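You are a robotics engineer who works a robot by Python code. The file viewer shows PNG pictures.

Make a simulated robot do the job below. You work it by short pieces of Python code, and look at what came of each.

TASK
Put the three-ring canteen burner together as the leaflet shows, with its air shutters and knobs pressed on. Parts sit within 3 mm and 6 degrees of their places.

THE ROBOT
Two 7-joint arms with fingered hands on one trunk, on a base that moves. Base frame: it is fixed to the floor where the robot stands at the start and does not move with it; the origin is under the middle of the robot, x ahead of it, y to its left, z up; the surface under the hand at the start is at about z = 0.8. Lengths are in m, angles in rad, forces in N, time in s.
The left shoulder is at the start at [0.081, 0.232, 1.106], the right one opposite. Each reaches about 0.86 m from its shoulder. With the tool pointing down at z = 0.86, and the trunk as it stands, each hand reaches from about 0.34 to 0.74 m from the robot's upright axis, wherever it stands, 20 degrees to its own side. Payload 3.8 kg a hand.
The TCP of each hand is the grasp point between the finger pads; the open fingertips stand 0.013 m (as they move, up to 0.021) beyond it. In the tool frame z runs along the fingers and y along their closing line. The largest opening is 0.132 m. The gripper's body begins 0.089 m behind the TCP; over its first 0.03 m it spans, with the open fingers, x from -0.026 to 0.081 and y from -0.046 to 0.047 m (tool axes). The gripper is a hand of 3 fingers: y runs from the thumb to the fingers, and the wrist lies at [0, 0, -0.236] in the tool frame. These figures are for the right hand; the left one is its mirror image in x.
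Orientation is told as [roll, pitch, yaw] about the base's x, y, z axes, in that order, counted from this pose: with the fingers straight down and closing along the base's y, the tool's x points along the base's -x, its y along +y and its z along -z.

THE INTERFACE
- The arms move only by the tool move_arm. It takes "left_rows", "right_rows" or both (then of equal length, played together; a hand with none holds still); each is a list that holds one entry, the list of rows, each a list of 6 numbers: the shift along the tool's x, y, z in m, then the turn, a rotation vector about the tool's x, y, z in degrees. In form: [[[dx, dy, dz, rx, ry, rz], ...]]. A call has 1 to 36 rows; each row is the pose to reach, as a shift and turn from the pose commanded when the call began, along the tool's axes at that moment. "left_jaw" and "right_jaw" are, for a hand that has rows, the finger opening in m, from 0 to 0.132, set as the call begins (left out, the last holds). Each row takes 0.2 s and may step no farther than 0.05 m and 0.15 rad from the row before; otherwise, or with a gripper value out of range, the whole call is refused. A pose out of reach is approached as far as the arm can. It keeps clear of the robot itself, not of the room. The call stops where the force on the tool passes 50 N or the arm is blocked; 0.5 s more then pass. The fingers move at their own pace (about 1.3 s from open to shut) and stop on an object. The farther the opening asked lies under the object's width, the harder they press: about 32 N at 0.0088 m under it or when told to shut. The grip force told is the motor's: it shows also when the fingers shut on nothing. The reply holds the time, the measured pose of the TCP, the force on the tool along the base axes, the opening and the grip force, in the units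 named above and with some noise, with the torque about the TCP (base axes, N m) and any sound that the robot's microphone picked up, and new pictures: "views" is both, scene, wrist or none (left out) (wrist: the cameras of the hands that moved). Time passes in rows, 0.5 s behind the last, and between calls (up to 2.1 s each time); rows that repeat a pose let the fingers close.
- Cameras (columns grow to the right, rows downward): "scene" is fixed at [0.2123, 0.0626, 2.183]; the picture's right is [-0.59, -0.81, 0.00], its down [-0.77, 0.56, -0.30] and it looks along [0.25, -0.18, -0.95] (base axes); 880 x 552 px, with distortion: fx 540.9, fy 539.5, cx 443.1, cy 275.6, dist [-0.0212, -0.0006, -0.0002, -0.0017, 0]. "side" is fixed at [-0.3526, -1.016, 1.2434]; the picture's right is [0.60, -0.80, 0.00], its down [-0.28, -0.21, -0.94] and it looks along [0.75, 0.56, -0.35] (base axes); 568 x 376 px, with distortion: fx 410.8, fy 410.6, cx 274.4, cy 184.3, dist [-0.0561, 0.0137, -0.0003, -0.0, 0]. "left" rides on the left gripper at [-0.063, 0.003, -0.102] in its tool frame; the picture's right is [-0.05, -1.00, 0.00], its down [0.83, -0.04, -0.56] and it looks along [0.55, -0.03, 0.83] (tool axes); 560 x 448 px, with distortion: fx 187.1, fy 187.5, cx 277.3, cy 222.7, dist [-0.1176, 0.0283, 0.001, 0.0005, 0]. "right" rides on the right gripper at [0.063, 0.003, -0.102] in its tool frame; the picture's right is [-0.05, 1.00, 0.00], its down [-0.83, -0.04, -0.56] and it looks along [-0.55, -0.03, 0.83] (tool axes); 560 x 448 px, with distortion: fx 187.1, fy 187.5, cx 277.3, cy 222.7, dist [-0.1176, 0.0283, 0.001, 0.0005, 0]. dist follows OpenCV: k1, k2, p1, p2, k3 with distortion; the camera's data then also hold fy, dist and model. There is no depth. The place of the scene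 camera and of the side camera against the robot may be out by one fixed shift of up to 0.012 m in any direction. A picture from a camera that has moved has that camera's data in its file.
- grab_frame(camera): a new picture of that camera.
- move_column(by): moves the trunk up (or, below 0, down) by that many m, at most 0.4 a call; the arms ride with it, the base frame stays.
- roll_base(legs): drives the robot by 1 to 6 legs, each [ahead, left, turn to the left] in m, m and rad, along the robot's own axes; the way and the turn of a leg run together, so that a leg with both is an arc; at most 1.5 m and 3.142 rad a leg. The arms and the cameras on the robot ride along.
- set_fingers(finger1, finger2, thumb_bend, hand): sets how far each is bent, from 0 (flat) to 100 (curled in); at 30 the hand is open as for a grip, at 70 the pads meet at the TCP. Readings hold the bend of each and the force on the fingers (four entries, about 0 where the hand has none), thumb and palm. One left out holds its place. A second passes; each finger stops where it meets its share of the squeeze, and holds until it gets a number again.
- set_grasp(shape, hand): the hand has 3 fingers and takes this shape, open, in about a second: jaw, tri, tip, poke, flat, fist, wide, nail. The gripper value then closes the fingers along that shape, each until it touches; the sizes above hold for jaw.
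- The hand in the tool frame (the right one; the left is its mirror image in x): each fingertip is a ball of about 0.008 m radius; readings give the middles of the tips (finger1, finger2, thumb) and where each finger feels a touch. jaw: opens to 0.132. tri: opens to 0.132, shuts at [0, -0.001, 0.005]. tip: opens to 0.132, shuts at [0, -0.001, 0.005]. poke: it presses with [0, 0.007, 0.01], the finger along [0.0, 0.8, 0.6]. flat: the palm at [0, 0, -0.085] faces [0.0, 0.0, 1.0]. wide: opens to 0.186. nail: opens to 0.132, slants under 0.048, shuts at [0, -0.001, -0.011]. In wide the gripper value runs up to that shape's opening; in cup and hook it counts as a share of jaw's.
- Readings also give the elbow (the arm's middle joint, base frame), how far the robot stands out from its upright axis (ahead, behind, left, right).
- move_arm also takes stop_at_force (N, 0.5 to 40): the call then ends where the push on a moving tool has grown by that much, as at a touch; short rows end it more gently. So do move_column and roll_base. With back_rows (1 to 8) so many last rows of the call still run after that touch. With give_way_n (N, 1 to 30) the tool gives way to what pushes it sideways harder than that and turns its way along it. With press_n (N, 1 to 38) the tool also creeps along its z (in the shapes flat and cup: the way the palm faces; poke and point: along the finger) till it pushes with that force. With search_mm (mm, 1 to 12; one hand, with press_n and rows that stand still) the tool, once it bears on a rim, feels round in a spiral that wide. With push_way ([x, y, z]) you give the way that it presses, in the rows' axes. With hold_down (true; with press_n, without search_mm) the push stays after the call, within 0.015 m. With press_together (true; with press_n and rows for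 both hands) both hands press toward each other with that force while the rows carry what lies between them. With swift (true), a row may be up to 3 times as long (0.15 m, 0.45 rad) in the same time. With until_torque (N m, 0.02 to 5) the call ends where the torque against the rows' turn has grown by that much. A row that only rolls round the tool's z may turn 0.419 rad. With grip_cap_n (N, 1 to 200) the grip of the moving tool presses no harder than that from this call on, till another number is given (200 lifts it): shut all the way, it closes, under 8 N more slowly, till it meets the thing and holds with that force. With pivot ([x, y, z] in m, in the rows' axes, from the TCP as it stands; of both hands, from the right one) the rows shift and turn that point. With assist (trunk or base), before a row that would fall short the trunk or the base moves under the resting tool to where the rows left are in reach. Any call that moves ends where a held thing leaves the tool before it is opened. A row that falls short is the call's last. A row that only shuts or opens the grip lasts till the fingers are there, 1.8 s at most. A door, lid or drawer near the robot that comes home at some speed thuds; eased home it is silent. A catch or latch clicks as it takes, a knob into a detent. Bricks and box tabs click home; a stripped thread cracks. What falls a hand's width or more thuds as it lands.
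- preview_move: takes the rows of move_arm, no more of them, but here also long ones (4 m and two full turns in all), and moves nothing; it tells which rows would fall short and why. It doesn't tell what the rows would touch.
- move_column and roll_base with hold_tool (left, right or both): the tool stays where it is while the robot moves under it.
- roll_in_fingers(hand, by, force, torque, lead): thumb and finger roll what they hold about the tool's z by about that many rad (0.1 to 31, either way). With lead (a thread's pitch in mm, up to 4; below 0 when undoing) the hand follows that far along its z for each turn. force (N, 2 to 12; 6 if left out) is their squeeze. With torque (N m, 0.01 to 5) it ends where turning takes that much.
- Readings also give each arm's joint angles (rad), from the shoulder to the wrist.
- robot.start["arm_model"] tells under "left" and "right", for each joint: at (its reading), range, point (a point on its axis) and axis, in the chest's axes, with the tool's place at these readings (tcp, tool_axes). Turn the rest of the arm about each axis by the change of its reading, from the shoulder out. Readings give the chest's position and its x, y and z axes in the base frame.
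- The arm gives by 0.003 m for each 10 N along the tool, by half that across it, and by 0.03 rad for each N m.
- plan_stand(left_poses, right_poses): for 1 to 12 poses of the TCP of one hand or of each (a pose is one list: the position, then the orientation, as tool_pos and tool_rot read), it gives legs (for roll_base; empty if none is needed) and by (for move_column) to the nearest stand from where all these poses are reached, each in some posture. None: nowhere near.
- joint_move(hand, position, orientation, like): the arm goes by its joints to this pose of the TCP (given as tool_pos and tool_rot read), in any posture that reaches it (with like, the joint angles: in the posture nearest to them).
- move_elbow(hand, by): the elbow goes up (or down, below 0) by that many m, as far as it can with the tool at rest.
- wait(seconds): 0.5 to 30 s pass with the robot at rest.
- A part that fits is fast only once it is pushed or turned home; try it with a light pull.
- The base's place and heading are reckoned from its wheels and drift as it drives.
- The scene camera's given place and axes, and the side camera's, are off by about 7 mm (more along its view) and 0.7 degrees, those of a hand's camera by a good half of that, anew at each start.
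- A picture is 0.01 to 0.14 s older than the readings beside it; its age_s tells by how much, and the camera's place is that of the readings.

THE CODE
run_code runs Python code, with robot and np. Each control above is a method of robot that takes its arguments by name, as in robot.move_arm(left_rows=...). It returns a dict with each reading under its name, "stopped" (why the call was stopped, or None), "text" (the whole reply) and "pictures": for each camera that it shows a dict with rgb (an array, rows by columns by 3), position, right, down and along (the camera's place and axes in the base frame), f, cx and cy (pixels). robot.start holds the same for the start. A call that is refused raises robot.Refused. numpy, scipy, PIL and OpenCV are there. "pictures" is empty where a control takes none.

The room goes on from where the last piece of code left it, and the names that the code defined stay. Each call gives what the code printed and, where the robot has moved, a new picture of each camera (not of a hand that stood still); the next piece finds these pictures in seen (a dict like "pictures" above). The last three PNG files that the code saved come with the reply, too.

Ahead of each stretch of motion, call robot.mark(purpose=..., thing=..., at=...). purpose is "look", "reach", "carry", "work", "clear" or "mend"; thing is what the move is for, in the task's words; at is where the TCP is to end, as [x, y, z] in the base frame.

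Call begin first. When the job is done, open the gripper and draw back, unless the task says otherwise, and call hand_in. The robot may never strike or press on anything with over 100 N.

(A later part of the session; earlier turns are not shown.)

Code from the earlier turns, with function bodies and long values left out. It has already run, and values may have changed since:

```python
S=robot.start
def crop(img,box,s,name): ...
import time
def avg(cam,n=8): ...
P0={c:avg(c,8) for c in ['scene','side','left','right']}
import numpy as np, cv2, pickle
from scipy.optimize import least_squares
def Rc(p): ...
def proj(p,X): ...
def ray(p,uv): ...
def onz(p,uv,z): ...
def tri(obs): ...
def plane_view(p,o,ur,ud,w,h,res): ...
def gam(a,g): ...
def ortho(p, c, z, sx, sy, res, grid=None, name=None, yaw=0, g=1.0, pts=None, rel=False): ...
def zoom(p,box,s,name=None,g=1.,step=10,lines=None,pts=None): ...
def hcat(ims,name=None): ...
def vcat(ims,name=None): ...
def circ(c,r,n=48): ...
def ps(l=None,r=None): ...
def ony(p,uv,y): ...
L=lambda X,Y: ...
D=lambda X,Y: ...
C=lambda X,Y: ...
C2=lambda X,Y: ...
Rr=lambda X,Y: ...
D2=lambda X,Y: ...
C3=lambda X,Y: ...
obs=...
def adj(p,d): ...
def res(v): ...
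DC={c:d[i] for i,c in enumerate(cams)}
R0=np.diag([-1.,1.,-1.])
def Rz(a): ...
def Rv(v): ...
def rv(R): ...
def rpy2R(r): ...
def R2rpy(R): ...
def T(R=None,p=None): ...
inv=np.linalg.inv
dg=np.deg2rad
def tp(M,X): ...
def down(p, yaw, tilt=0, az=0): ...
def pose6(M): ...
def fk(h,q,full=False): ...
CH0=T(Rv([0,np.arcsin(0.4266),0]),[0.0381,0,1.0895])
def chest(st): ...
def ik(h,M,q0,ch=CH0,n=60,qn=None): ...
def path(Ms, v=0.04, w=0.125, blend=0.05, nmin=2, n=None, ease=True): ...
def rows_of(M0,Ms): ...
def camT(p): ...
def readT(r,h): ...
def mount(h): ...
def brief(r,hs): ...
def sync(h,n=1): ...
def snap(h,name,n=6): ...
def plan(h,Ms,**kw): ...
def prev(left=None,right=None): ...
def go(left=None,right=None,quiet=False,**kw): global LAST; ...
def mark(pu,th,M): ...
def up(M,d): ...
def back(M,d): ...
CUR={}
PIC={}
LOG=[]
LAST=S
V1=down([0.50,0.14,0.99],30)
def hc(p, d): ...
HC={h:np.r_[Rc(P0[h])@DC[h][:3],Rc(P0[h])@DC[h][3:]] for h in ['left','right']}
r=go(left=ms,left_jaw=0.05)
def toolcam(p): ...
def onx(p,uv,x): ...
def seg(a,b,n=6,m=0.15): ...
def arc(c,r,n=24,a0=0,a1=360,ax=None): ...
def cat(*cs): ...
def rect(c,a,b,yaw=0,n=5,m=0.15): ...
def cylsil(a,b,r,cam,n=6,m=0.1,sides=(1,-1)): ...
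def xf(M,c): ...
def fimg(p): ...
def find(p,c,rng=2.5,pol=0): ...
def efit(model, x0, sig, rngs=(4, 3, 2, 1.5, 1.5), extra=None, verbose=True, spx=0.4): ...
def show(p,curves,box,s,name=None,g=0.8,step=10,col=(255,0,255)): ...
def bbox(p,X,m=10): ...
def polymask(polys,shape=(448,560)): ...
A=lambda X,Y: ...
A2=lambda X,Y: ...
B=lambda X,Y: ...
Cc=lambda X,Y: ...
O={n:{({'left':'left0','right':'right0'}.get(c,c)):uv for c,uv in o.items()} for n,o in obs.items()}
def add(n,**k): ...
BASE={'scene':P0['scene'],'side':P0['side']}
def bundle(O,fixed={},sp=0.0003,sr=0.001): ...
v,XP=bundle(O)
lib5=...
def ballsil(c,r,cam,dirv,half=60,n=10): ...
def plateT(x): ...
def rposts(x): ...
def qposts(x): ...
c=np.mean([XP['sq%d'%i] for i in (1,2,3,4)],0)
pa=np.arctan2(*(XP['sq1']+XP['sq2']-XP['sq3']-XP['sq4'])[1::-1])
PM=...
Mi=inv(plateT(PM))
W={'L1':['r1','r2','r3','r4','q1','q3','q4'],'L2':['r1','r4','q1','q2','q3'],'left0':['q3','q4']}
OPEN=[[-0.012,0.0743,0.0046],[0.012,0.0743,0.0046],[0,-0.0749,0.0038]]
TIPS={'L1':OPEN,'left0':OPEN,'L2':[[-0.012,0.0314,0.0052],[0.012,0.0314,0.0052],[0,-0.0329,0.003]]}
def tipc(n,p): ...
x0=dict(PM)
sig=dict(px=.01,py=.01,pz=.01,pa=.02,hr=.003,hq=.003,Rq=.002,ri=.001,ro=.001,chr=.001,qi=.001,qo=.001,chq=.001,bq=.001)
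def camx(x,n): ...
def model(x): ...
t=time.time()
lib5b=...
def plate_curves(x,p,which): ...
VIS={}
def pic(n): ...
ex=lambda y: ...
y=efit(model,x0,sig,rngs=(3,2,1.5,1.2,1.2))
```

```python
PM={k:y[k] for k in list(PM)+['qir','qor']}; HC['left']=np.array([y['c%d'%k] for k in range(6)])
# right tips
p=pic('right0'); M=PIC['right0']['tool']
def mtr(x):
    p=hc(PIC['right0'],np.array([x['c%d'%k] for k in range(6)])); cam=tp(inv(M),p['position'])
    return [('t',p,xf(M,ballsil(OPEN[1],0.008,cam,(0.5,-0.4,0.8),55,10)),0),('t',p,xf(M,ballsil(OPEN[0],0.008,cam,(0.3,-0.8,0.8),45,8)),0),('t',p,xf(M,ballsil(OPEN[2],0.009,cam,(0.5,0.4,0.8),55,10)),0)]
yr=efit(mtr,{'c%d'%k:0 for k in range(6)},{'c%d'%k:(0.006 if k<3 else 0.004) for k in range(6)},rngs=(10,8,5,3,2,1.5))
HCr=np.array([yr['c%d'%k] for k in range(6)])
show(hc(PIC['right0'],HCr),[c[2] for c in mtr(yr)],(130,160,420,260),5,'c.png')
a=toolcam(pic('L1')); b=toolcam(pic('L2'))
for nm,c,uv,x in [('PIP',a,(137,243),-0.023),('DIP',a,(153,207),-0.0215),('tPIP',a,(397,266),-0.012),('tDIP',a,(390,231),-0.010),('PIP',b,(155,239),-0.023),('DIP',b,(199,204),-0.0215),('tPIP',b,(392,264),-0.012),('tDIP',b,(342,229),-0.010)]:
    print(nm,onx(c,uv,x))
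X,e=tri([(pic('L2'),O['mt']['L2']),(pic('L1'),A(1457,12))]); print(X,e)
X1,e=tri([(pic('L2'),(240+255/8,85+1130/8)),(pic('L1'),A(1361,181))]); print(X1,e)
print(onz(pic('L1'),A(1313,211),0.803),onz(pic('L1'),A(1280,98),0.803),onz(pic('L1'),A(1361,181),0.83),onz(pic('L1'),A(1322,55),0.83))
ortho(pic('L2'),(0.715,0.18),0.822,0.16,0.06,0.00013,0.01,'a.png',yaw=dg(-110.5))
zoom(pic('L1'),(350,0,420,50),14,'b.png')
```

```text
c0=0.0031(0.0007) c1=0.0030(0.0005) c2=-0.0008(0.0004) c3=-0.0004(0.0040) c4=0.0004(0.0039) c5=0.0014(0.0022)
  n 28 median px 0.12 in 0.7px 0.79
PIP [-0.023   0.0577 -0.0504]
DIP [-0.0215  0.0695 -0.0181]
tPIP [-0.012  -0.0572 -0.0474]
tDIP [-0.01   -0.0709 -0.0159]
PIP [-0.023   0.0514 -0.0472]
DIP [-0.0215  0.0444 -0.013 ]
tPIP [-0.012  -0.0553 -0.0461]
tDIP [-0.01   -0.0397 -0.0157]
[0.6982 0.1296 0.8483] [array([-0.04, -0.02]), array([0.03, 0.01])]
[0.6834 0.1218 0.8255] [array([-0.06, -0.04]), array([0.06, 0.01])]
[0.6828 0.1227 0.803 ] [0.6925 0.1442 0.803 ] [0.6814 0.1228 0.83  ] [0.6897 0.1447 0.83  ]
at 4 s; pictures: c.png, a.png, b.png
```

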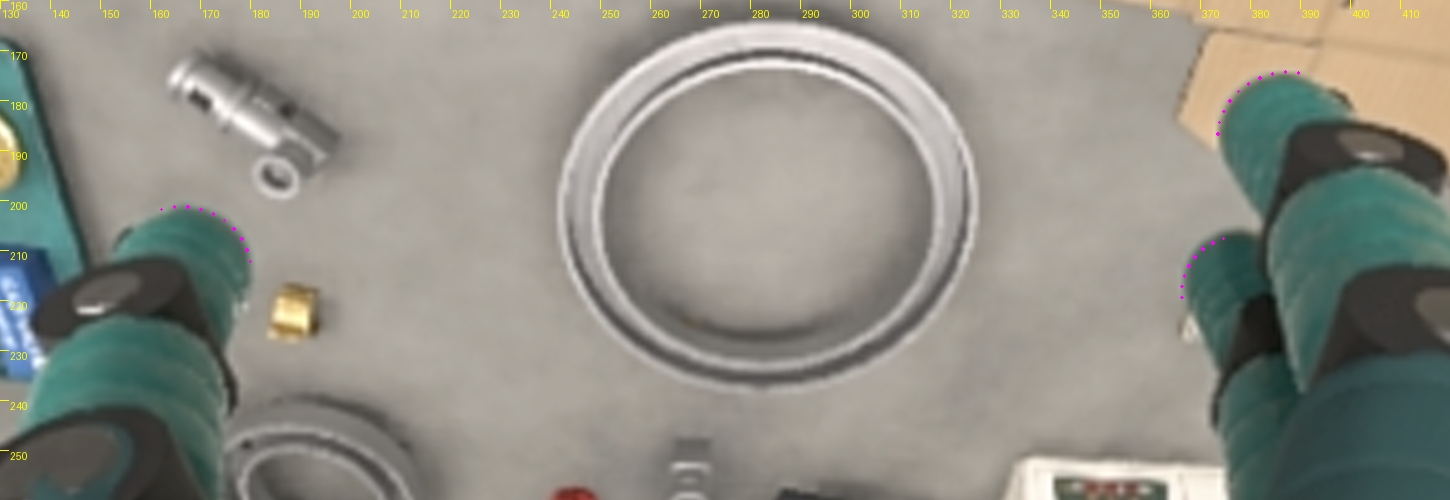

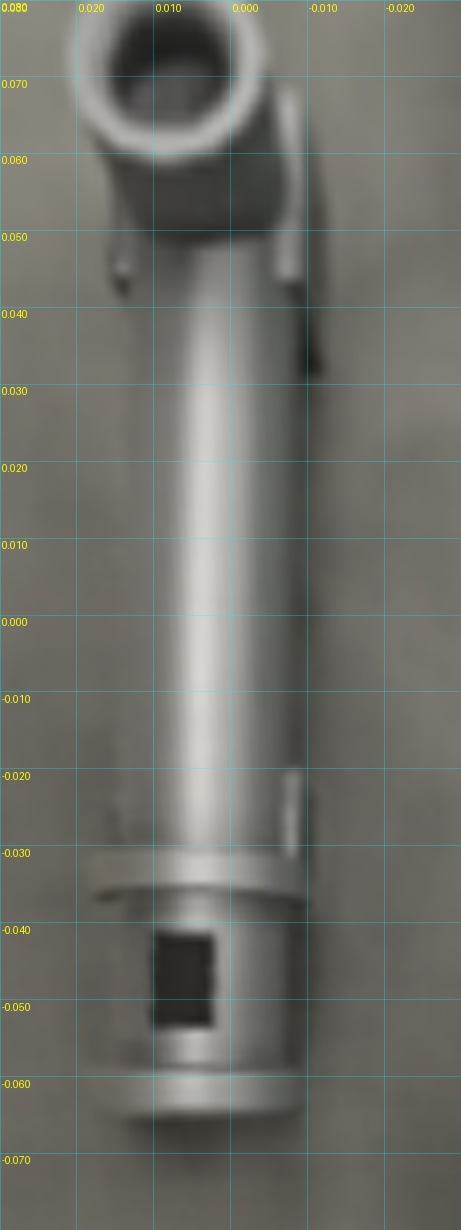

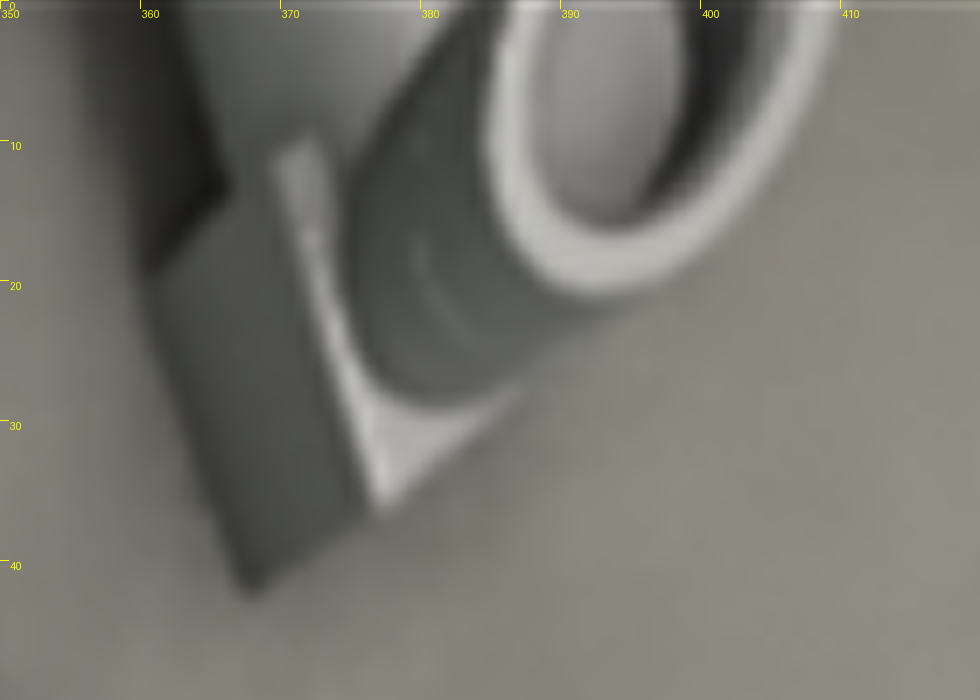

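```python
HC['right']=HCr
def bundle2(O):
    names=list(O); pn=sorted({c for o in O.values() for c in o if c not in BASE})
    def cam(v,c):
        if c in BASE: i=list(BASE).index(c); return adj(BASE[c],v[6*i:6*i+6])
        h=PIC[c]['hand']; k=24+6*pn.index(c); return hc(hc(PIC[c],v[k:k+6]),v[12:18] if h=='left' else v[18:24])
    n0=24+6*len(pn); v0=np.r_[DC['scene'],DC['side'],HC['left'],HC['right'],np.zeros(6*len(pn))]
    X0=np.array([tri([(cam(v0,c),uv) for c,uv in O[n].items()])[0] for n in names])
    flat=[names.index(n) for n in ['cA','cB','s1','s2','s3','s4','cC','cF','cE','cD']]
    by={c:([i for i,n in enumerate(names) if c in O[n]],np.array([O[n][c] for n in names if c in O[n]])) for c in list(BASE)+pn}
    def res(v):
        X=v[n0:].reshape(-1,3); o=[((proj(cam(v,c),X[i])-uv)/0.35).ravel() for c,(i,uv) in by.items()]
        o+=[v[:12]/0.012,(v[12:24]-v0[12:24])/np.array([.0003]*3+[.001]*3+[.0007]*3+[.005]*3),v[24:n0]/np.tile([.0003]*3+[.001]*3,len(pn)),(X[flat,2]-X[flat,2].mean())/0.0004]
        return np.concatenate(o)
    s=least_squares(res,np.r_[v0,X0.ravel()],loss='soft_l1',x_scale='jac'); v=s.x; X=v[n0:].reshape(-1,3)
    print(v[:24].reshape(-1,6)); return v,dict(zip(names,X))
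v,XP=bundle2(O); DC['scene'],DC['side'],_,HC['right']=v[:24].reshape(4,6)
Mi=inv(plateT(PM))
for n in ['cA','cF','wash','cap','st','lt','mt','cb']: print(n,XP[n])
for n in ['n1','n2','n3','v1','v2','v3','pc','pfr','pnl','k0','km','ks']: print(n,tp(Mi,XP[n]))
def fixed(c,p=None): return adj(p if p is not None else P0[c],DC[c])
print('short mouth',tri([(fixed('side'),D2(875,563)),(pic('right0'),Rr(384,497))]))
lib6=r'''
TM=dict(bw=0.012,bh=0.0235,ah=0.0195,tr=0.011,rr=0.011,rh=0.0455,ri=0.0079,chr=0.0027,cr=0.0135,w0=0.0112,w1=0.0232,ww=0.004,c1=0.005,c2=0.029,c3=0.0335)
def poseT(x,k='t'): return T(Rv([x[k+'rx'],x[k+'ry'],x[k+'rz']]),[x[k+'x'],x[k+'y'],x[k+'z']])
def tube_curves(x,M,p,L,which='rwcsb',cam=None):
    cam=tp(inv(M),p['position']); o=[]; ah=x['ah']; ax=([0,1.,0],[0,0,1.])
    if 'r' in which:
        o+=[('ro',arc([0,0,x['rh']],x['rr'],20),0),('ri',arc([0,0,x['rh']-x['chr']],x['ri'],20),1)]
    if 'w' in which:
        o+=[('w',rect([-L+(x['w0']+x['w1'])/2,0,ah+x['tr']],(x['w1']-x['w0'])/2,x['ww'],0,4,0.25),1)]
    if 'c' in which:
        for d in (0,x['c1'],x['c2'],x['c3']): o+=[('c',arc([-L+d,0,ah],x['cr'],7,45,135,ax),0)]
    if 's' in which and L>0.08:
        o+=[('s',cylsil([-L+0.047,0,ah],[-0.02,0,ah],x['tr'],cam,10),0)]
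    if 's' in which: o+=[('s2',cylsil([-L+0.007,0,ah],[-L+0.027,0,ah],x['tr'],cam,5),0)]
    b=x['bw']; h=x['bh']
    if 'b' in which:
        for s in (1,-1): o+=[('bt',seg([-b,s*b,h],[b*0.5,s*b,h],4),0)]
    if 'B' in which:
        o+=[('b',cat(seg([-b,-b,0],[b,-b,0]),seg([-b,-b,h],[b,-b,h]),seg([b,-b,0],[b,-b,h])),0)]
    return [(n,p,xf(M,c),pol) for n,c,pol in o]
'''
open('lib6.py','w').write(lib6); exec(lib6)
x0=dict(TM,tx=0.6982,ty=0.1296,tz=0.803,trx=0,trY=0,trz=dg(-110.5),L=0.119); x0['try']=0
def mt(x):
    M=poseT(x); return tube_curves(x,M,pic('L2'),x['L'])+tube_curves(x,M,pic('L1'),x['L'],'rB')
sig=dict(tx=.003,ty=.003,tz=.001,trz=.03,L=.002,bw=.001,bh=.002,ah=.001,tr=.0005,rr=.0005,rh=.002,ri=.0005,cr=.001,w0=.002,w1=.002,ww=.001,c1=.001,c2=.001,c3=.001)
yt=efit(mt,x0,sig,rngs=(3,2,1.5,1.2))
hcat([show(pic('L2'),[c[2] for c in mt(yt) if c[1]['name']=='L2'],(250,90,325,245),8),show(pic('L1'),[c[2] for c in mt(yt) if c[1]['name']=='L1'],(350,0,420,50),10)],'a.png')
```

```text
[[-0.0015  0.0058 -0.0089 -0.0047  0.0126 -0.009 ]
 [-0.0076  0.009  -0.001  -0.0019  0.002   0.0002]
 [ 0.0011 -0.0056 -0.0083  0.0021 -0.0003  0.0035]
 [ 0.0033  0.0031 -0.0004 -0.0072  0.0052  0.0041]]
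cA [ 0.416  -0.3505  0.8036]
cF [0.4823 0.0004 0.8037]
wash [ 0.8174 -0.6631  0.8008]
cap [ 0.2481 -0.5027  0.8084]
st [ 0.4724 -0.724   0.8482]
lt [ 0.7016 -0.5444  0.8464]
mt [0.6984 0.1294 0.849 ]
cb [ 0.6082 -0.2105  0.8459]
n1 [-0.1543  0.0448  0.0215]
n2 [-0.1543 -0.0004  0.0225]
n3 [-0.1537 -0.0444  0.0192]
v1 [-0.1866  0.0409  0.0778]
v2 [-0.1869 -0.0002  0.0715]
v3 [-0.1872 -0.0447  0.0741]
pc [-0.2023 -0.1246 -0.0015]
pfr [ 0.1236 -0.1231 -0.0023]
pnl [-0.205   0.1249 -0.0018]
k0 [-0.0001  0.0013  0.0036]
km [-0.0315  0.0459  0.0034]
ks [-0.083  -0.0428  0.0027]
short mouth (array([ 0.4251, -0.7713,  0.8201]), [array([ 0.19, -0.12]), array([ 0.16, -0.19])])
tx=0.6984(0.0002) ty=0.1287(0.0002) tz=0.8021(0.0007) trz=-1.9442(0.0030) L=0.1185(0.0003) bw=0.0122(0.0002) bh=0.0240(0.0008) ah=0.0194(0.0009) tr=0.0105(0.0002) rr=0.0110(0.0002) rh=0.0463(0.0007) ri=0.0071(0.0002) cr=0.0131(0.0010) w0=0.0108(0.0004) w1=0.0223(0.0004) ww=0.0038(0.0002) c1=0.0053(0.0003) c2=0.0280(0.0004) c3=0.0323(0.0004)
  n 149 median px 0.19 in 0.7px 0.95
at 4 s; pictures: a.png
```

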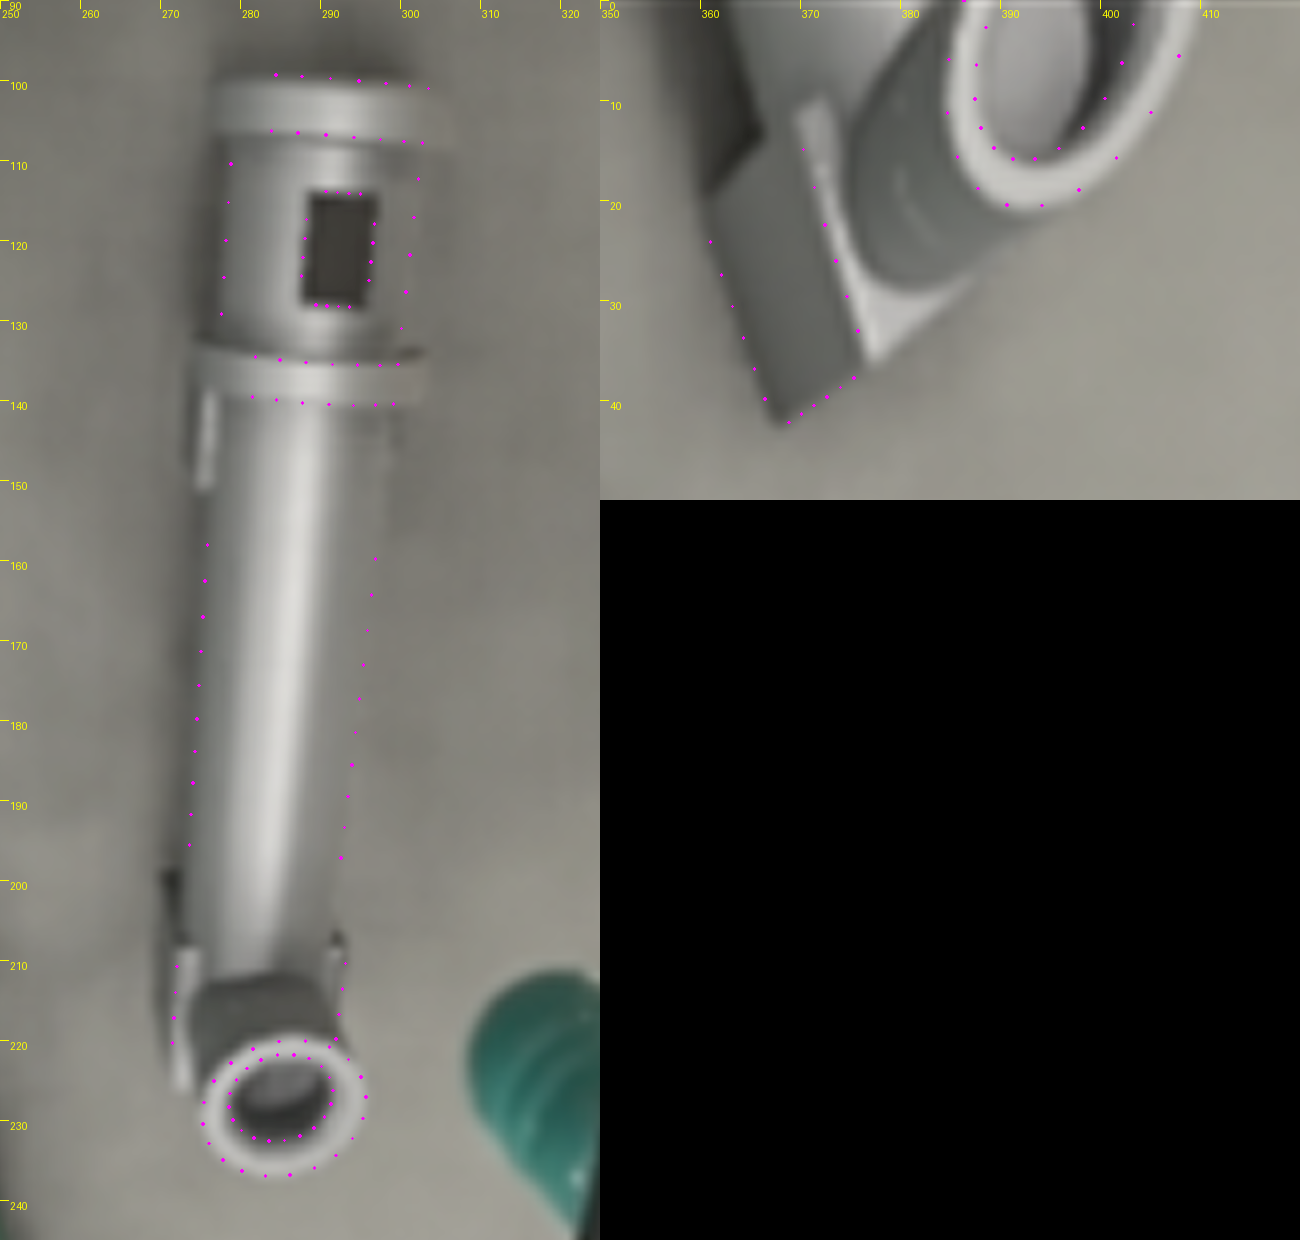

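```python
TM.update({k:yt[k] for k in TM})
def tipgrasp(c,yaw,tilt=0,az=0,off=(0,0)):
    # c: where the point between the tip balls goes; off: that point's x,y in the tool
    M=down([0,0,0],yaw,tilt,az); M[:3,3]=np.asarray(c)-M[:3,:3]@[off[0],off[1],0.0045]; return M
for tilt in (2,4,5):
    G=tipgrasp([0.6984,0.1287,0.8385],68.6,tilt,-21.4,(0,0.002))
    ms=plan('left',[back(G,0.035),G],v=0.025,blend=0.02); prev(left=ms)
    print(ik('left',G,r['left_joint angles']))
```

```text
every row is in reach
(array([ 1.9733,  0.4798, -1.4031,  0.4726, -1.4779,  1.4816,  0.04  ]), np.float64(8.678734550591963e-05), array([0.4082, 0.2235, 1.0926]))
every row is in reach
(array([ 1.9594,  0.5518, -1.3988,  0.62  , -1.4904,  1.4401,  0.1145]), np.float64(1.1742857743830722e-05), array([0.4082, 0.2472, 1.0945]))
every row is in reach
(array([ 1.9535,  0.5808, -1.3972,  0.6788, -1.4973,  1.42  ,  0.1443]), np.float64(6.650111961656151e-05), array([0.4077, 0.2567, 1.0952]))
at 4 s; pictures: scene, side
```

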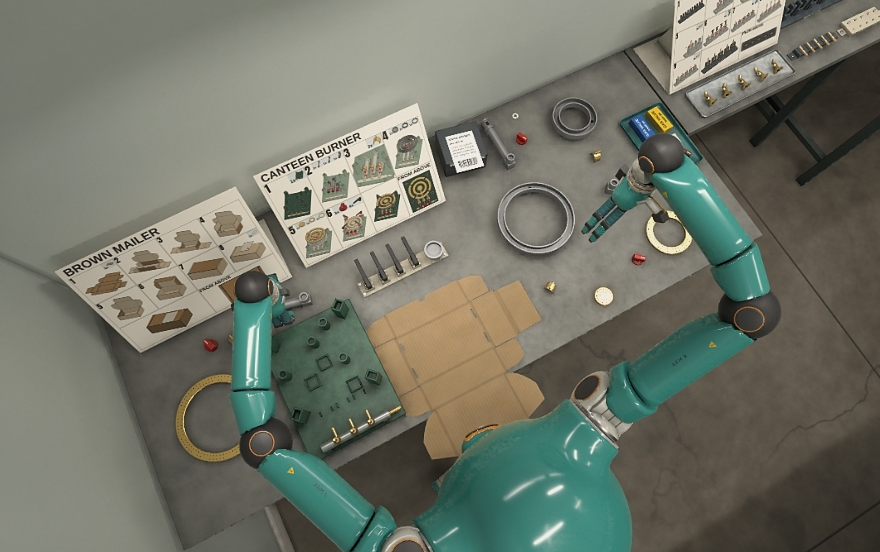

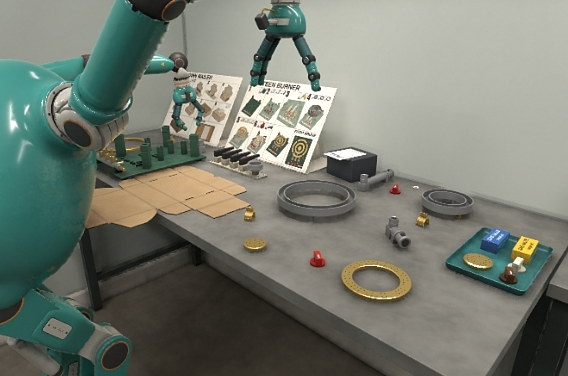

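```python
G=tipgrasp([0.6984,0.1287,0.8385],68.6,3,-21.4,(0,0.002))
ms=plan('left',[back(G,0.035),G],v=0.025,blend=0.02)
mark('reach','medium mixing tube',G)
r=go(left=ms,left_jaw=0.04)
snap('left','L3')
p=pic('L3')
show(p,[c[2] for c in tube_curves(yt,poseT(yt),p,yt['L'])],(190,0,380,270),5,'a.png')
print(r['left_fingertips'])
```

```text
t=6.1 stopped: None
  left pos [0.6993, 0.1268, 0.8435] rot [-0.048, 0.003, 1.194] F [0.7, 0.0, -0.2] M [0.04, 0.04, 0.0] w 0.0411 g 0.1
     q [1.974, 0.513, -1.395, 0.538, -1.485, 1.471, 0.072] elbow [0.4083, 0.2336, 1.0927] ff [0.1, 0.0, 0.1, 0.0, 0.1, 0.0]
  > left joints allow a turn about the tool's z of: [2.967, -2.967]
     at [0.6991 0.1262 0.8444] err mm [-0.8948 -1.8712  1.2949] deg [-0.1191  0.2525  0.0195]
[[-0.0115, 0.0286, 0.0045], [0.0121, 0.0283, 0.0045], [0.0003, -0.0289, 0.0042]]
at 6 s; pictures: scene, left, side, a.png
```

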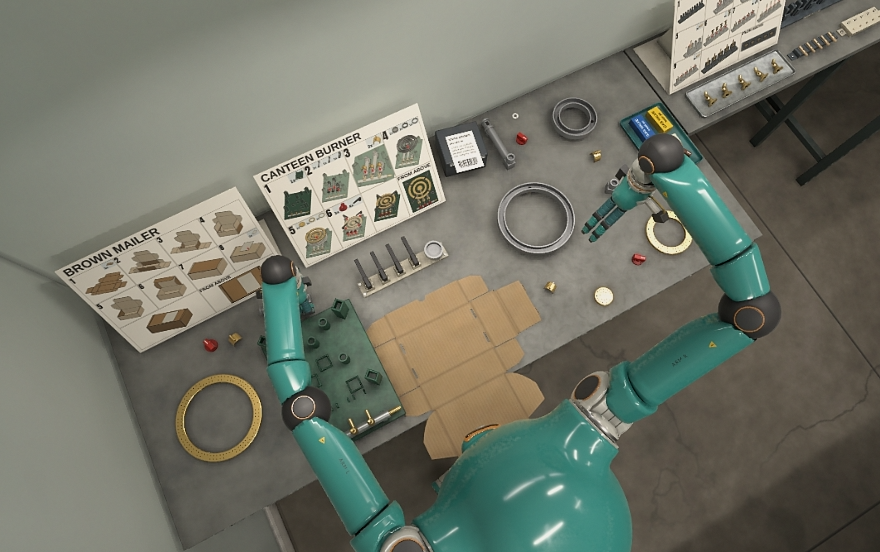

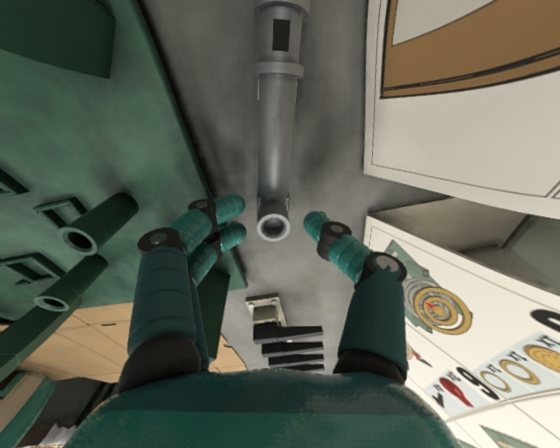

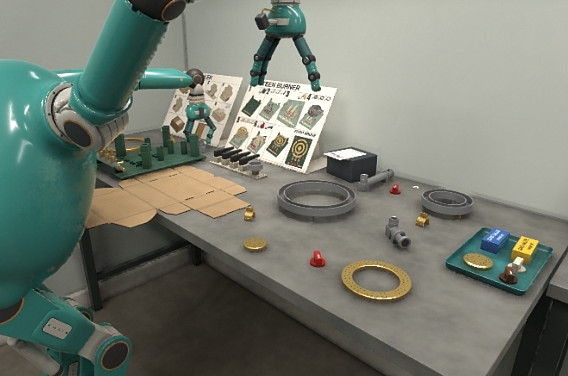

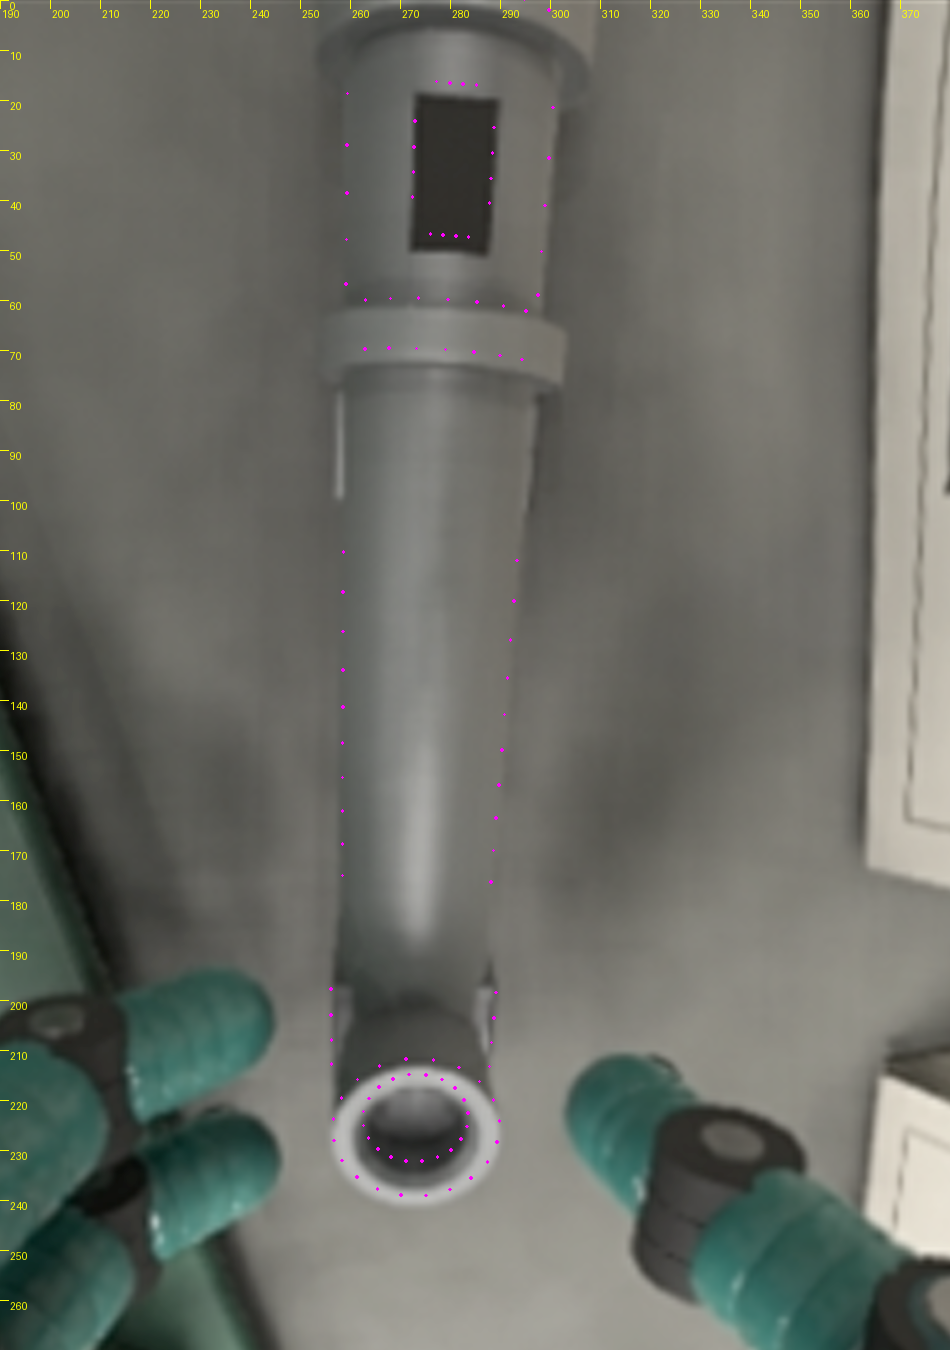

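```python
p=avg('left',1); print(p['position'],PIC['L3']['position'],p['age_s'],np.abs(p['rgb'].astype(float)-PIC['L3']['rgb']).mean())
Gs=[V1,back(down([0.706,0.171,0.818],69.5,8,-20.5),0.085),G]
cur=[PIC['left0']['tool']]+[l[1] for l in LOG]
rd=[S]+[l[2] for l in LOG]
C_=T(R0,[0.3035,-0.0152,1.141]); CM=[C_]
for k in range(3): C_=C_@inv(cur[k])@Gs[k]; CM.append(C_)
def dd(A,B): return np.r_[(A[:3,3]-B[:3,3])*1e3,rv(A[:3,:3]@B[:3,:3].T)*1e3].round(1)
for k in range(4):
    print('cam',dd(cur[k],CM[k]),'read',dd(readT(rd[k],'left'),CM[k]),'fk',dd(CH0@fk('left',rd[k]['left_joint angles']),CM[k]),rd[k]['chest position'],rd[k]['robot x, y, heading'])
```

```text
[0.7148 0.1881 0.9459] [0.7148 0.1881 0.9459] 0.017 2.162209024234694
cam [-0.9  0.5  0.4  1.  -0.   0.6] read [ 0.1 -1.3 -0.4  0.   0.  -1. ] fk [ 1.6  0.2  0.8 -0.1 -1.1  1.5] [0.0381, -0.0002, 1.0895] [-0.0031, -0.0041, 0.004]
cam [ 0.3  0.1 -0.4 -2.   1.6  1.9] read [ 1.8 -0.  -2.9 -4.3 -0.8  0. ] fk [ 1.6  0.3  3.2 -4.5 -5.6  1.7] [0.0388, -0.0002, 1.0871] [-0.0031, -0.0041, 0.004]
cam [-0.6  0.3 -0.8  0.9 -3.9  2.2] read [-0.8 -0.6 -1.9  0.3 -0.7  1.9] fk [ 0.5  1.   4.3  0.5 -6.8  2.8] [0.0387, -0.0001, 1.0871] [-0.0031, -0.0041, 0.004]
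cam [-1.2 -1.5  0.5 -1.2  0.6  2.5] read [-1.  -0.9 -0.4 -0.3  1.3 -1.1] fk [ 0.4 -0.6  4.4  0.  -3.3  0.4] [0.0387, -0.0002, 1.0871] [-0.0031, -0.0041, 0.004]
at 6 s; pictures: none, as the robot has not moved
```

```python
lib7=r'''
def meas(r,h,p=None):
    p=p or avg(h,1); A=camT(p)@inv(mount(h)); B=readT(r,h)
    return T(Rv(0.4*rv(B[:3,:3]@A[:3,:3].T))@A[:3,:3],0.6*A[:3,3]+0.4*B[:3,3])
def setcam(p,M):
    q=dict(p); q['position']=M[:3,3].copy(); q['right'],q['down'],q['along']=M[:3,:3].T.copy(); return q
def mix(A,B,w): return T(Rv(w*rv(B[:3,:3]@A[:3,:3].T))@A[:3,:3],(1-w)*A[:3,3]+w*B[:3,3])
def snap(h,name,n=6):
    p=avg(h,n); p=setcam(p,CUR[h]@mount(h)); p.update(hand=h,tool=CUR[h].copy(),name=name,meas=MEAS[h].copy(),tips=LAST[h+'_fingertips'],w=LAST[h+'_width'])
    PIC[name]=p; pickle.dump(p,open('pic_%s.pkl'%name,'wb')); return pic(name)
def dd(A,B): return np.r_[(A[:3,3]-B[:3,3])*1e3,np.rad2deg(rv(A[:3,:3]@B[:3,:3].T))].round(2)
def go(left=None,right=None,quiet=False,**kw):
    global LAST
    hs=[]
    if left and right:
        n=max(len(left),len(right)); left=list(left)+[left[-1]]*(n-len(left)); right=list(right)+[right[-1]]*(n-len(right))
    if left: kw['left_rows']=[rows_of(CUR['left'],left)]; hs.append('left')
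    if right: kw['right_rows']=[rows_of(CUR['right'],right)]; hs.append('right')
    r=robot.move_arm(**kw); LAST=r
    if not quiet: brief(r,hs)
    for h in hs:
        G=(left if h=='left' else right)[-1]; m=meas(r,h); MEAS[h]=m; e=dd(m,G)
        free=(r['stopped'] is None and not any(k in kw for k in ('press_n','give_way_n','search_mm')) and np.abs(e[:3]).max()<5)
        CUR[h]=G.copy() if free else m.copy()
        LOG.append((h,G.copy(),m,{k:v for k,v in r.items() if k!='pictures'}))
        if not quiet: print('     meas',m[:3,3],'minus goal',e,'' if free else 'RESYNC')
    return r
def ctl(name,hs=('left','right'),resync=False,**kw):
    global LAST
    r=getattr(robot,name)(**kw); LAST=r; brief(r,hs)
    for h in hs:
        m=meas(r,h); MEAS[h]=m; print('     meas',h,m[:3,3],'minus cur',dd(m,CUR[h]))
        if resync: CUR[h]=m.copy()
    return r
def P6(x,k): return np.array([x[k+str(i)] for i in range(6)])
def D6(v): return T(Rv(v[3:]),v[:3])
def free6(x0,sig,k,sp,sr):
    sp=np.broadcast_to(sp,3); sr=np.broadcast_to(sr,3)
    for i,s in enumerate(np.r_[sp,sr]):
        x0[k+str(i)]=0.
        if s>0: sig[k+str(i)]=s
'''
open('lib7.py','w').write(lib7); exec(lib7)
MEAS={'left':LOG[-1][1].copy(),'right':CUR['right'].copy()}
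CUR['left']=T(CM[3][:3,:3],CM[3][:3,3]+[-0.0003,-0.0003,-0.0004])
CUR['right']=T(R0,[0.3552,-0.503,1.1402])
x0=dict(yt); sig=dict(tx=.003,ty=.003,tz=.001,trz=.03,L=.002,bw=.001,bh=.002,ah=.001,tr=.0005,rr=.0005,rh=.002,ri=.0005,chr=.001,cr=.001,w0=.002,w1=.002,ww=.001,c1=.001,c2=.001,c3=.001)
free6(x0,sig,'a',0.001,0.002); free6(x0,sig,'b',0.0007,0.002); free6(x0,sig,'e',0.0005,0.001)
def mt(x):
    M=poseT(x); return tube_curves(x,M,hc(pic('L3'),P6(x,'a')),x['L'])+tube_curves(x,M,hc(pic('L2'),P6(x,'b')),x['L'])+tube_curves(x,M,hc(pic('L1'),P6(x,'e')),x['L'],'rB')
yt=efit(mt,x0,sig,rngs=(4,3,2,1.5,1.2)); TM.update({k:yt[k] for k in TM})
p=hc(pic('L3'),P6(yt,'a'))
def tool_of(p): return camT(p)@inv(mount(p['hand'])@D6(HC[p['hand']]))
Hin=inv(tool_of(p))@poseT(yt); print('riser at tip level in tool',tp(Hin,[0,0,0.036])); print(Hin)
show(p,[c[2] for c in tube_curves(yt,poseT(yt),p,yt['L'])],(190,0,380,270),5,'a.png')
```

```text
tx=0.6982(0.0005) ty=0.1287(0.0005) tz=0.8020(0.0008) trz=-1.9458(0.0022) L=0.1180(0.0006) bw=0.0121(0.0002) bh=0.0245(0.0007) ah=0.0196(0.0008) tr=0.0108(0.0001) rr=0.0111(0.0001) rh=0.0467(0.0006) ri=0.0070(0.0001) chr=0.0022(0.0003) cr=0.0132(0.0006) w0=0.0105(0.0003) w1=0.0223(0.0003) ww=0.0039(0.0001) c1=0.0052(0.0003) c2=0.0275(0.0003) c3=0.0321(0.0003) a0=-0.0001(0.0005) a1=-0.0008(0.0005) a2=-0.0001(0.0006) a3=0.0006(0.0019) a4=-0.0001(0.0019) a5=0.0004(0.0018) b0=-0.0000(0.0005) b1=0.0004(0.0005) b2=-0.0000(0.0006) b3=-0.0005(0.0018) b4=-0.0001(0.0018) b5=-0.0003(0.0018) e0=0.0001(0.0004) e1=0.0000(0.0005) e2=-0.0000(0.0005) e3=-0.0000(0.0010) e4=0.0001(0.0010) e5=0.0001(0.0010)
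  n 250 median px 0.18 in 0.7px 0.97
riser at tip level in tool [-0.0012  0.002   0.0059]
[[ 1.      0.0015  0.0029 -0.0013]
 [ 0.0016 -0.9988 -0.0491  0.0037]
 [ 0.0028  0.0491 -0.9988  0.0419]
 [ 0.      0.      0.      1.    ]]
at 6 s; pictures: a.png
```

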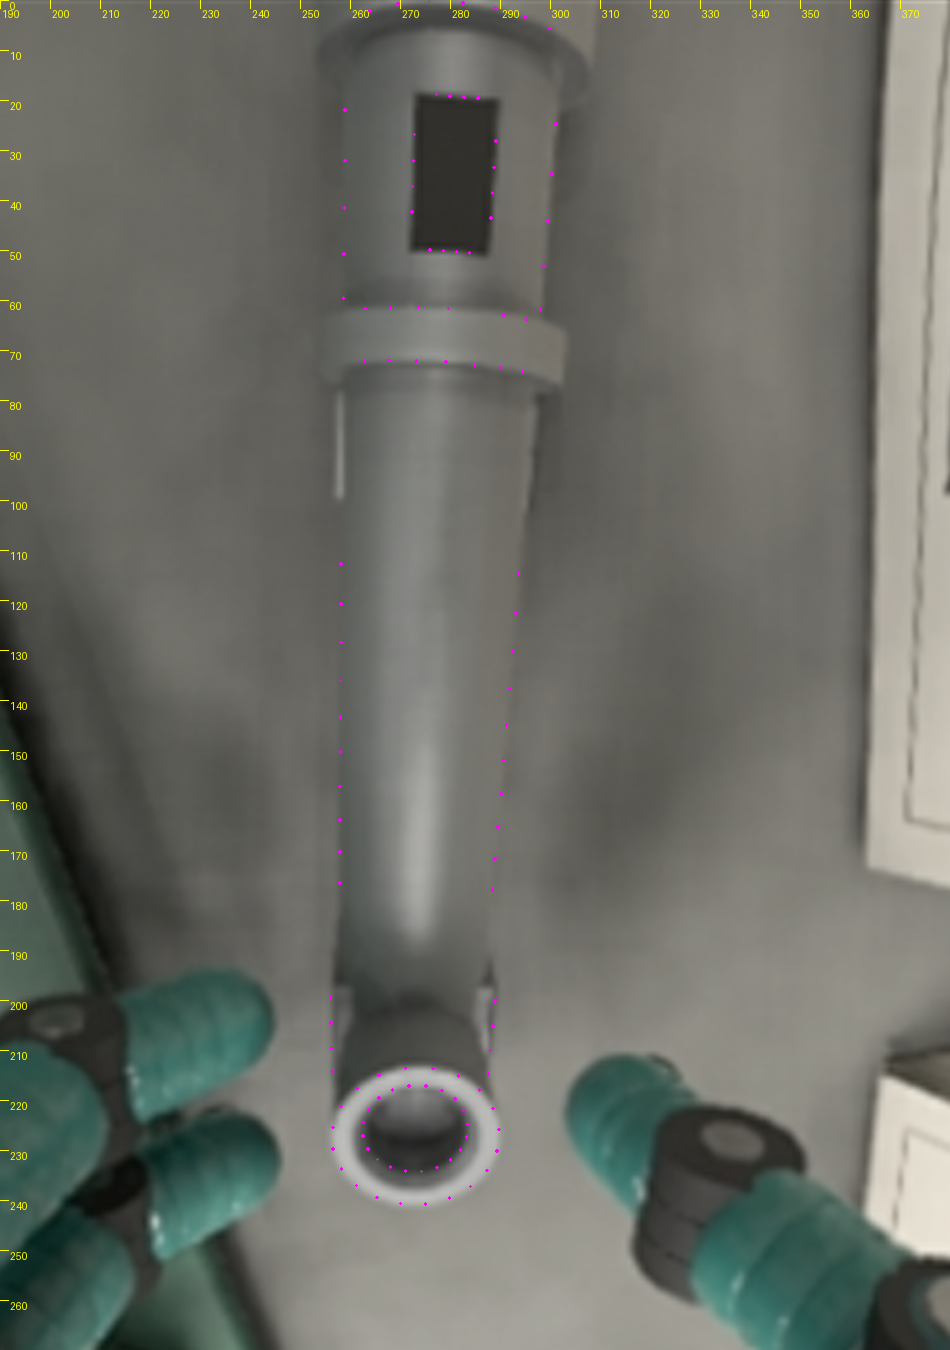

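```python
G=CUR['left']@T(p=[-0.0012,0,0.001])
mark('reach','medium mixing tube',G)
r=go(left=[G]*4,left_jaw=0.0)
print(r['left_fingertips'],r['left_bend'])
p=snap('left','L4',3)
if 0.01<r['left_width']<0.025:
    U=T(p=[-0.02,0.01,0.11])@CUR['left']
    mark('carry','medium mixing tube',tp(plateT(PM),[-0.031,0.044,0.041]))
    r=go(left=plan('left',[up(CUR['left'],0.04),U],v=0.03,blend=0.03))
    print(r['left_fingertips'])
    p5=snap('left','L5')
    hcat([zoom(p,(200,0,360,270),4),zoom(p5,(200,0,360,270),4)],'a.png')
```

```text
t=7.4 stopped: None
  left pos [0.6996, 0.1269, 0.8436] rot [-0.05, 0.004, 1.196] F [0.2, 0.2, -0.1] M [0.0, 0.0, 0.0] w 0.0158 g 4.9
     q [1.974, 0.511, -1.395, 0.531, -1.485, 1.47, 0.066] elbow [0.4078, 0.2324, 1.095] ff [0.6, 0.9, 0.1, 0.0, 1.5, 0.0]
  > left joints allow a turn about the tool's z of: [2.967, -2.967]
     meas [0.6997 0.1278 0.8437] minus goal [-0.79 -0.72  1.2  -0.11 -0.03  0.02] 
[[-0.0122, 0.0172, 0.0053], [0.0121, 0.0168, 0.0051], [0.0002, -0.0158, 0.0046]] [65.0, 65.0, 66.0]
t=9.0 stopped: None
  left pos [0.6815, 0.1396, 0.9528] rot [-0.05, 0.004, 1.196] F [0.5, -0.2, -1.2] M [-0.04, 0.05, -0.02] w 0.0103 g 31.8
     q [2.115, 0.67, -1.361, 0.74, -1.447, 1.635, 0.162] elbow [0.4036, 0.2751, 1.1542] ff [11.2, 24.7, 0.0, 0.1, 23.2, 0.0]
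  > left joints allow a turn about the tool's z of: [3.142, -2.793]
     meas [0.6802 0.1391 0.9538] minus goal [-0.29  0.6   1.26 -0.07 -0.02  0.06] 
[[-0.0117, -0.005, -0.004], [0.0127, 0.0219, 0.0067], [-0.0001, -0.0061, 0.0006]]
at 9 s; pictures: scene, left, side, a.png
```

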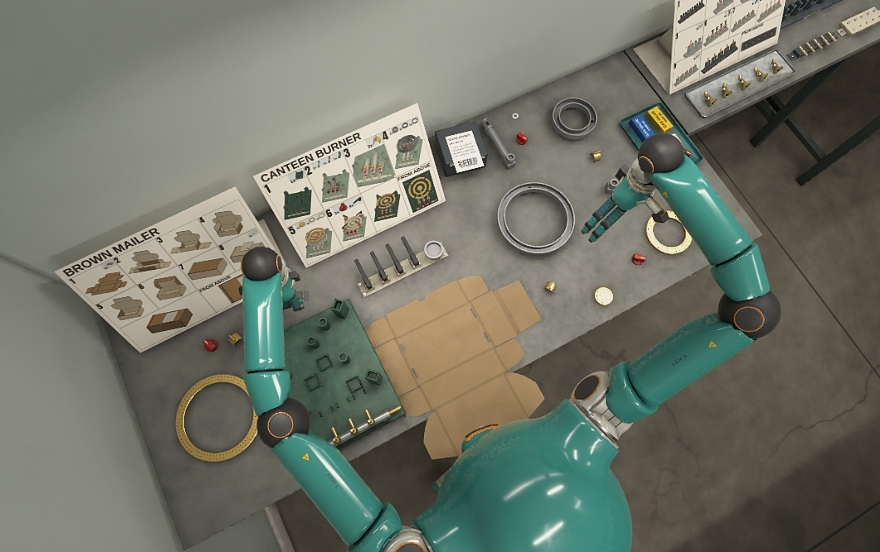

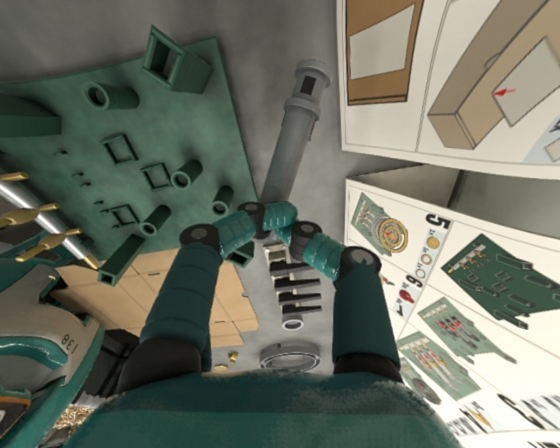

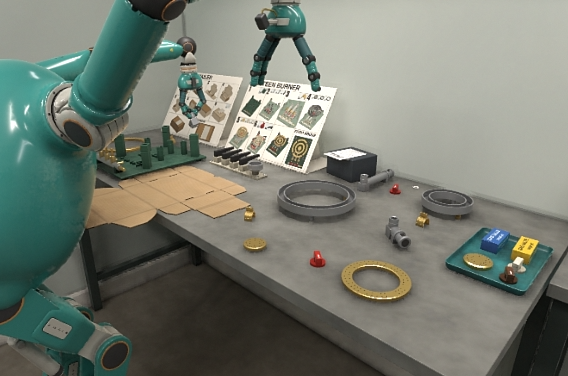

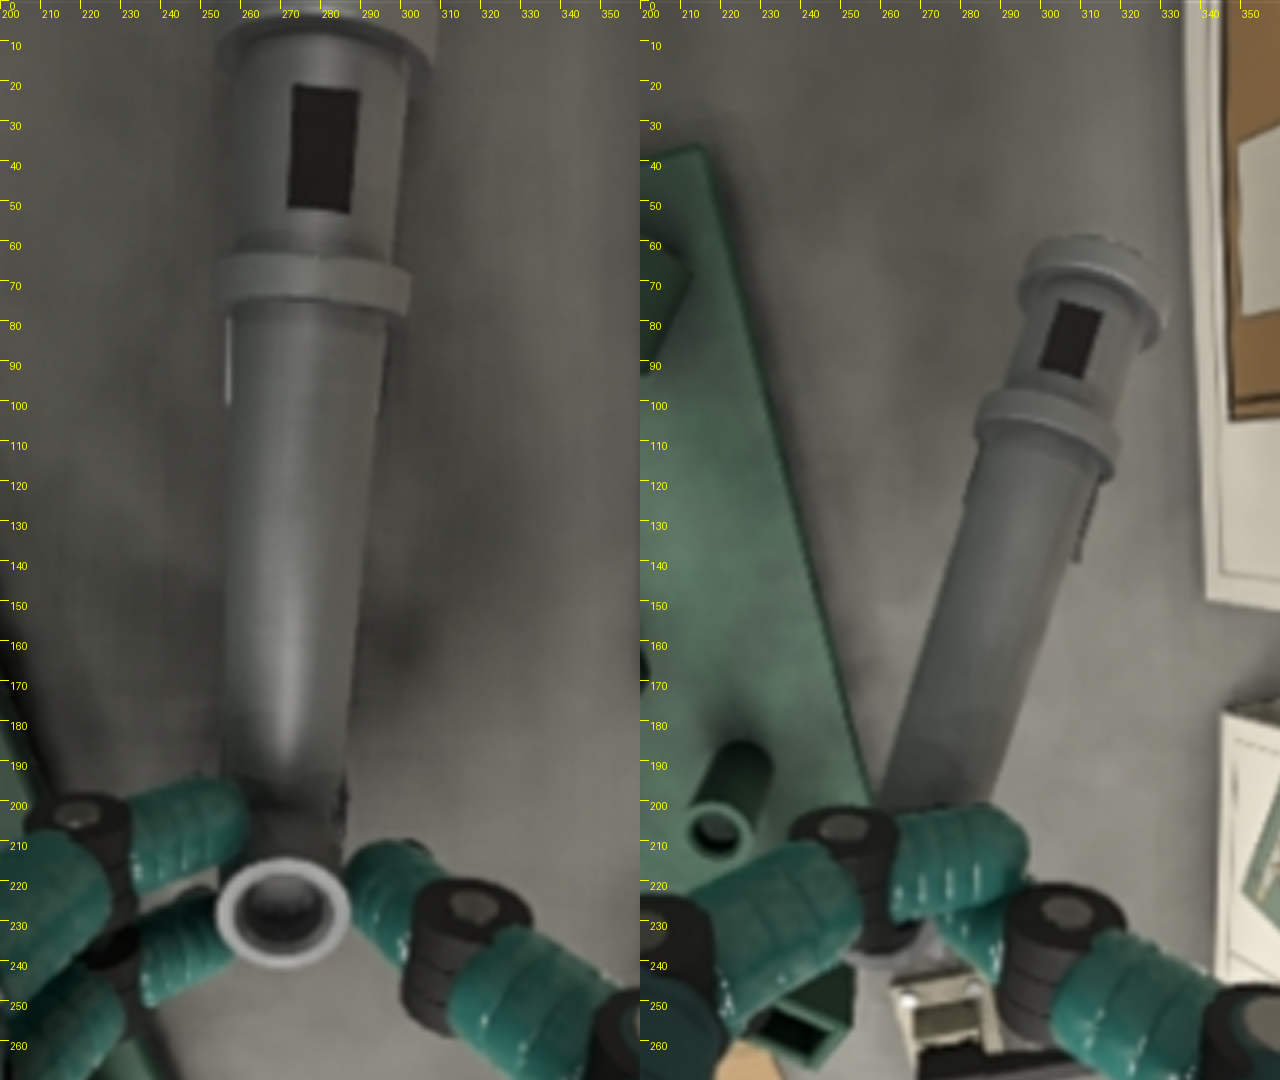

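```python
p=snap('left','L6'); print(np.abs(PIC['L6']['rgb'].astype(float)-PIC['L5']['rgb'])[50:250,240:340].mean())
pt=toolcam(p)
# manual start: window corners, collar tops
Z=lambda X,Y:(200+(X-640)/4,Y/4)
L=yt['L']; h=TM['ah']+TM['tr']
P3=np.array([[-L+TM['w0'],-TM['ww'],h],[-L+TM['w0'],TM['ww'],h],[-L+TM['w1'],TM['ww'],h],[-L+TM['w1'],-TM['ww'],h],[-0.02,0,TM['ah']]])
uv=np.array([Z(1062,300),Z(1104,310),Z(1083,380),Z(1039,369),Z(935,800)])
def rr(v):
    M=Hin@T(p=[0,0,0.036])@D6(v)@T(p=[0,0,-0.036]); return np.r_[(proj(pt,tp(M,P3))-uv).ravel(),v[:3]/0.004,v[3:]/0.3]
v=least_squares(rr,np.zeros(6)).x; print(v,rr(v))
H1=Hin@T(p=[0,0,0.036])@D6(v)@T(p=[0,0,-0.036])
x0={};sig={}; free6(x0,sig,'h',0.004,0.1)
md=lambda x:tube_curves(TM,H1@D6(P6(x,'h')),pt,L,'wcs')
yy=efit(md,x0,sig,rngs=(4,3,2,1.5)); H1=H1@D6(P6(yy,'h')); print(H1, dd(H1,Hin))
def tube_wire(L):
    b=TM['bw']; return [rect([0,0,0],b,b,0,6,0),rect([0,0,TM['bh']],b,b,0,6,0),arc([0,0,TM['rh']],0.011,24),rect([-L+0.038,0,0],0.005,0.012,0,5,0)]
show(pt,[c[2] for c in md({k:0 for k in x0})]+[xf(H1,c) for c in tube_wire(L)],(220,50,340,270),6,'a.png')
sd=fixed('side',avg('side',6)); scn=fixed('scene',avg('scene',4)); Wt=CUR['left']@H1
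hcat([show(sd,[xf(Wt,c) for c in tube_wire(L)],(165,80,220,140),12),show(scn,[xf(Wt,c) for c in tube_wire(L)],(255,270,320,325),12)],'b.png')
print(tp(Wt,[[-L,0,0.006],[0,0,0]]))
```

```text
1.5682
[ 0.0064 -0.0046  0.0034  0.1026 -0.3559 -0.2414] [-0.5051 -0.524   0.0715  0.6581  0.1836  0.3726  0.1446 -0.4763  0.3414 -0.3758  1.5915 -1.1388  0.8612  0.342  -1.1864 -0.8045]
h0=-0.0018(0.0007) h1=0.0016(0.0004) h2=-0.0031(0.0019) h3=0.1224(0.0243) h4=-0.0121(0.0140) h5=-0.0185(0.0042)
  n 71 median px 0.14 in 0.7px 0.96
[[ 0.9014  0.1887 -0.3898  0.0177]
 [ 0.2551 -0.9587  0.1259  0.004 ]
 [-0.3499 -0.2129 -0.9123  0.0393]
 [ 0.      0.      0.      1.    ]] [19.04  0.21 -2.6  12.82 22.54 12.61]
[[0.7409 0.2123 0.8786]
 [0.6721 0.1227 0.9132]]
at 9 s; pictures: a.png, b.png
```

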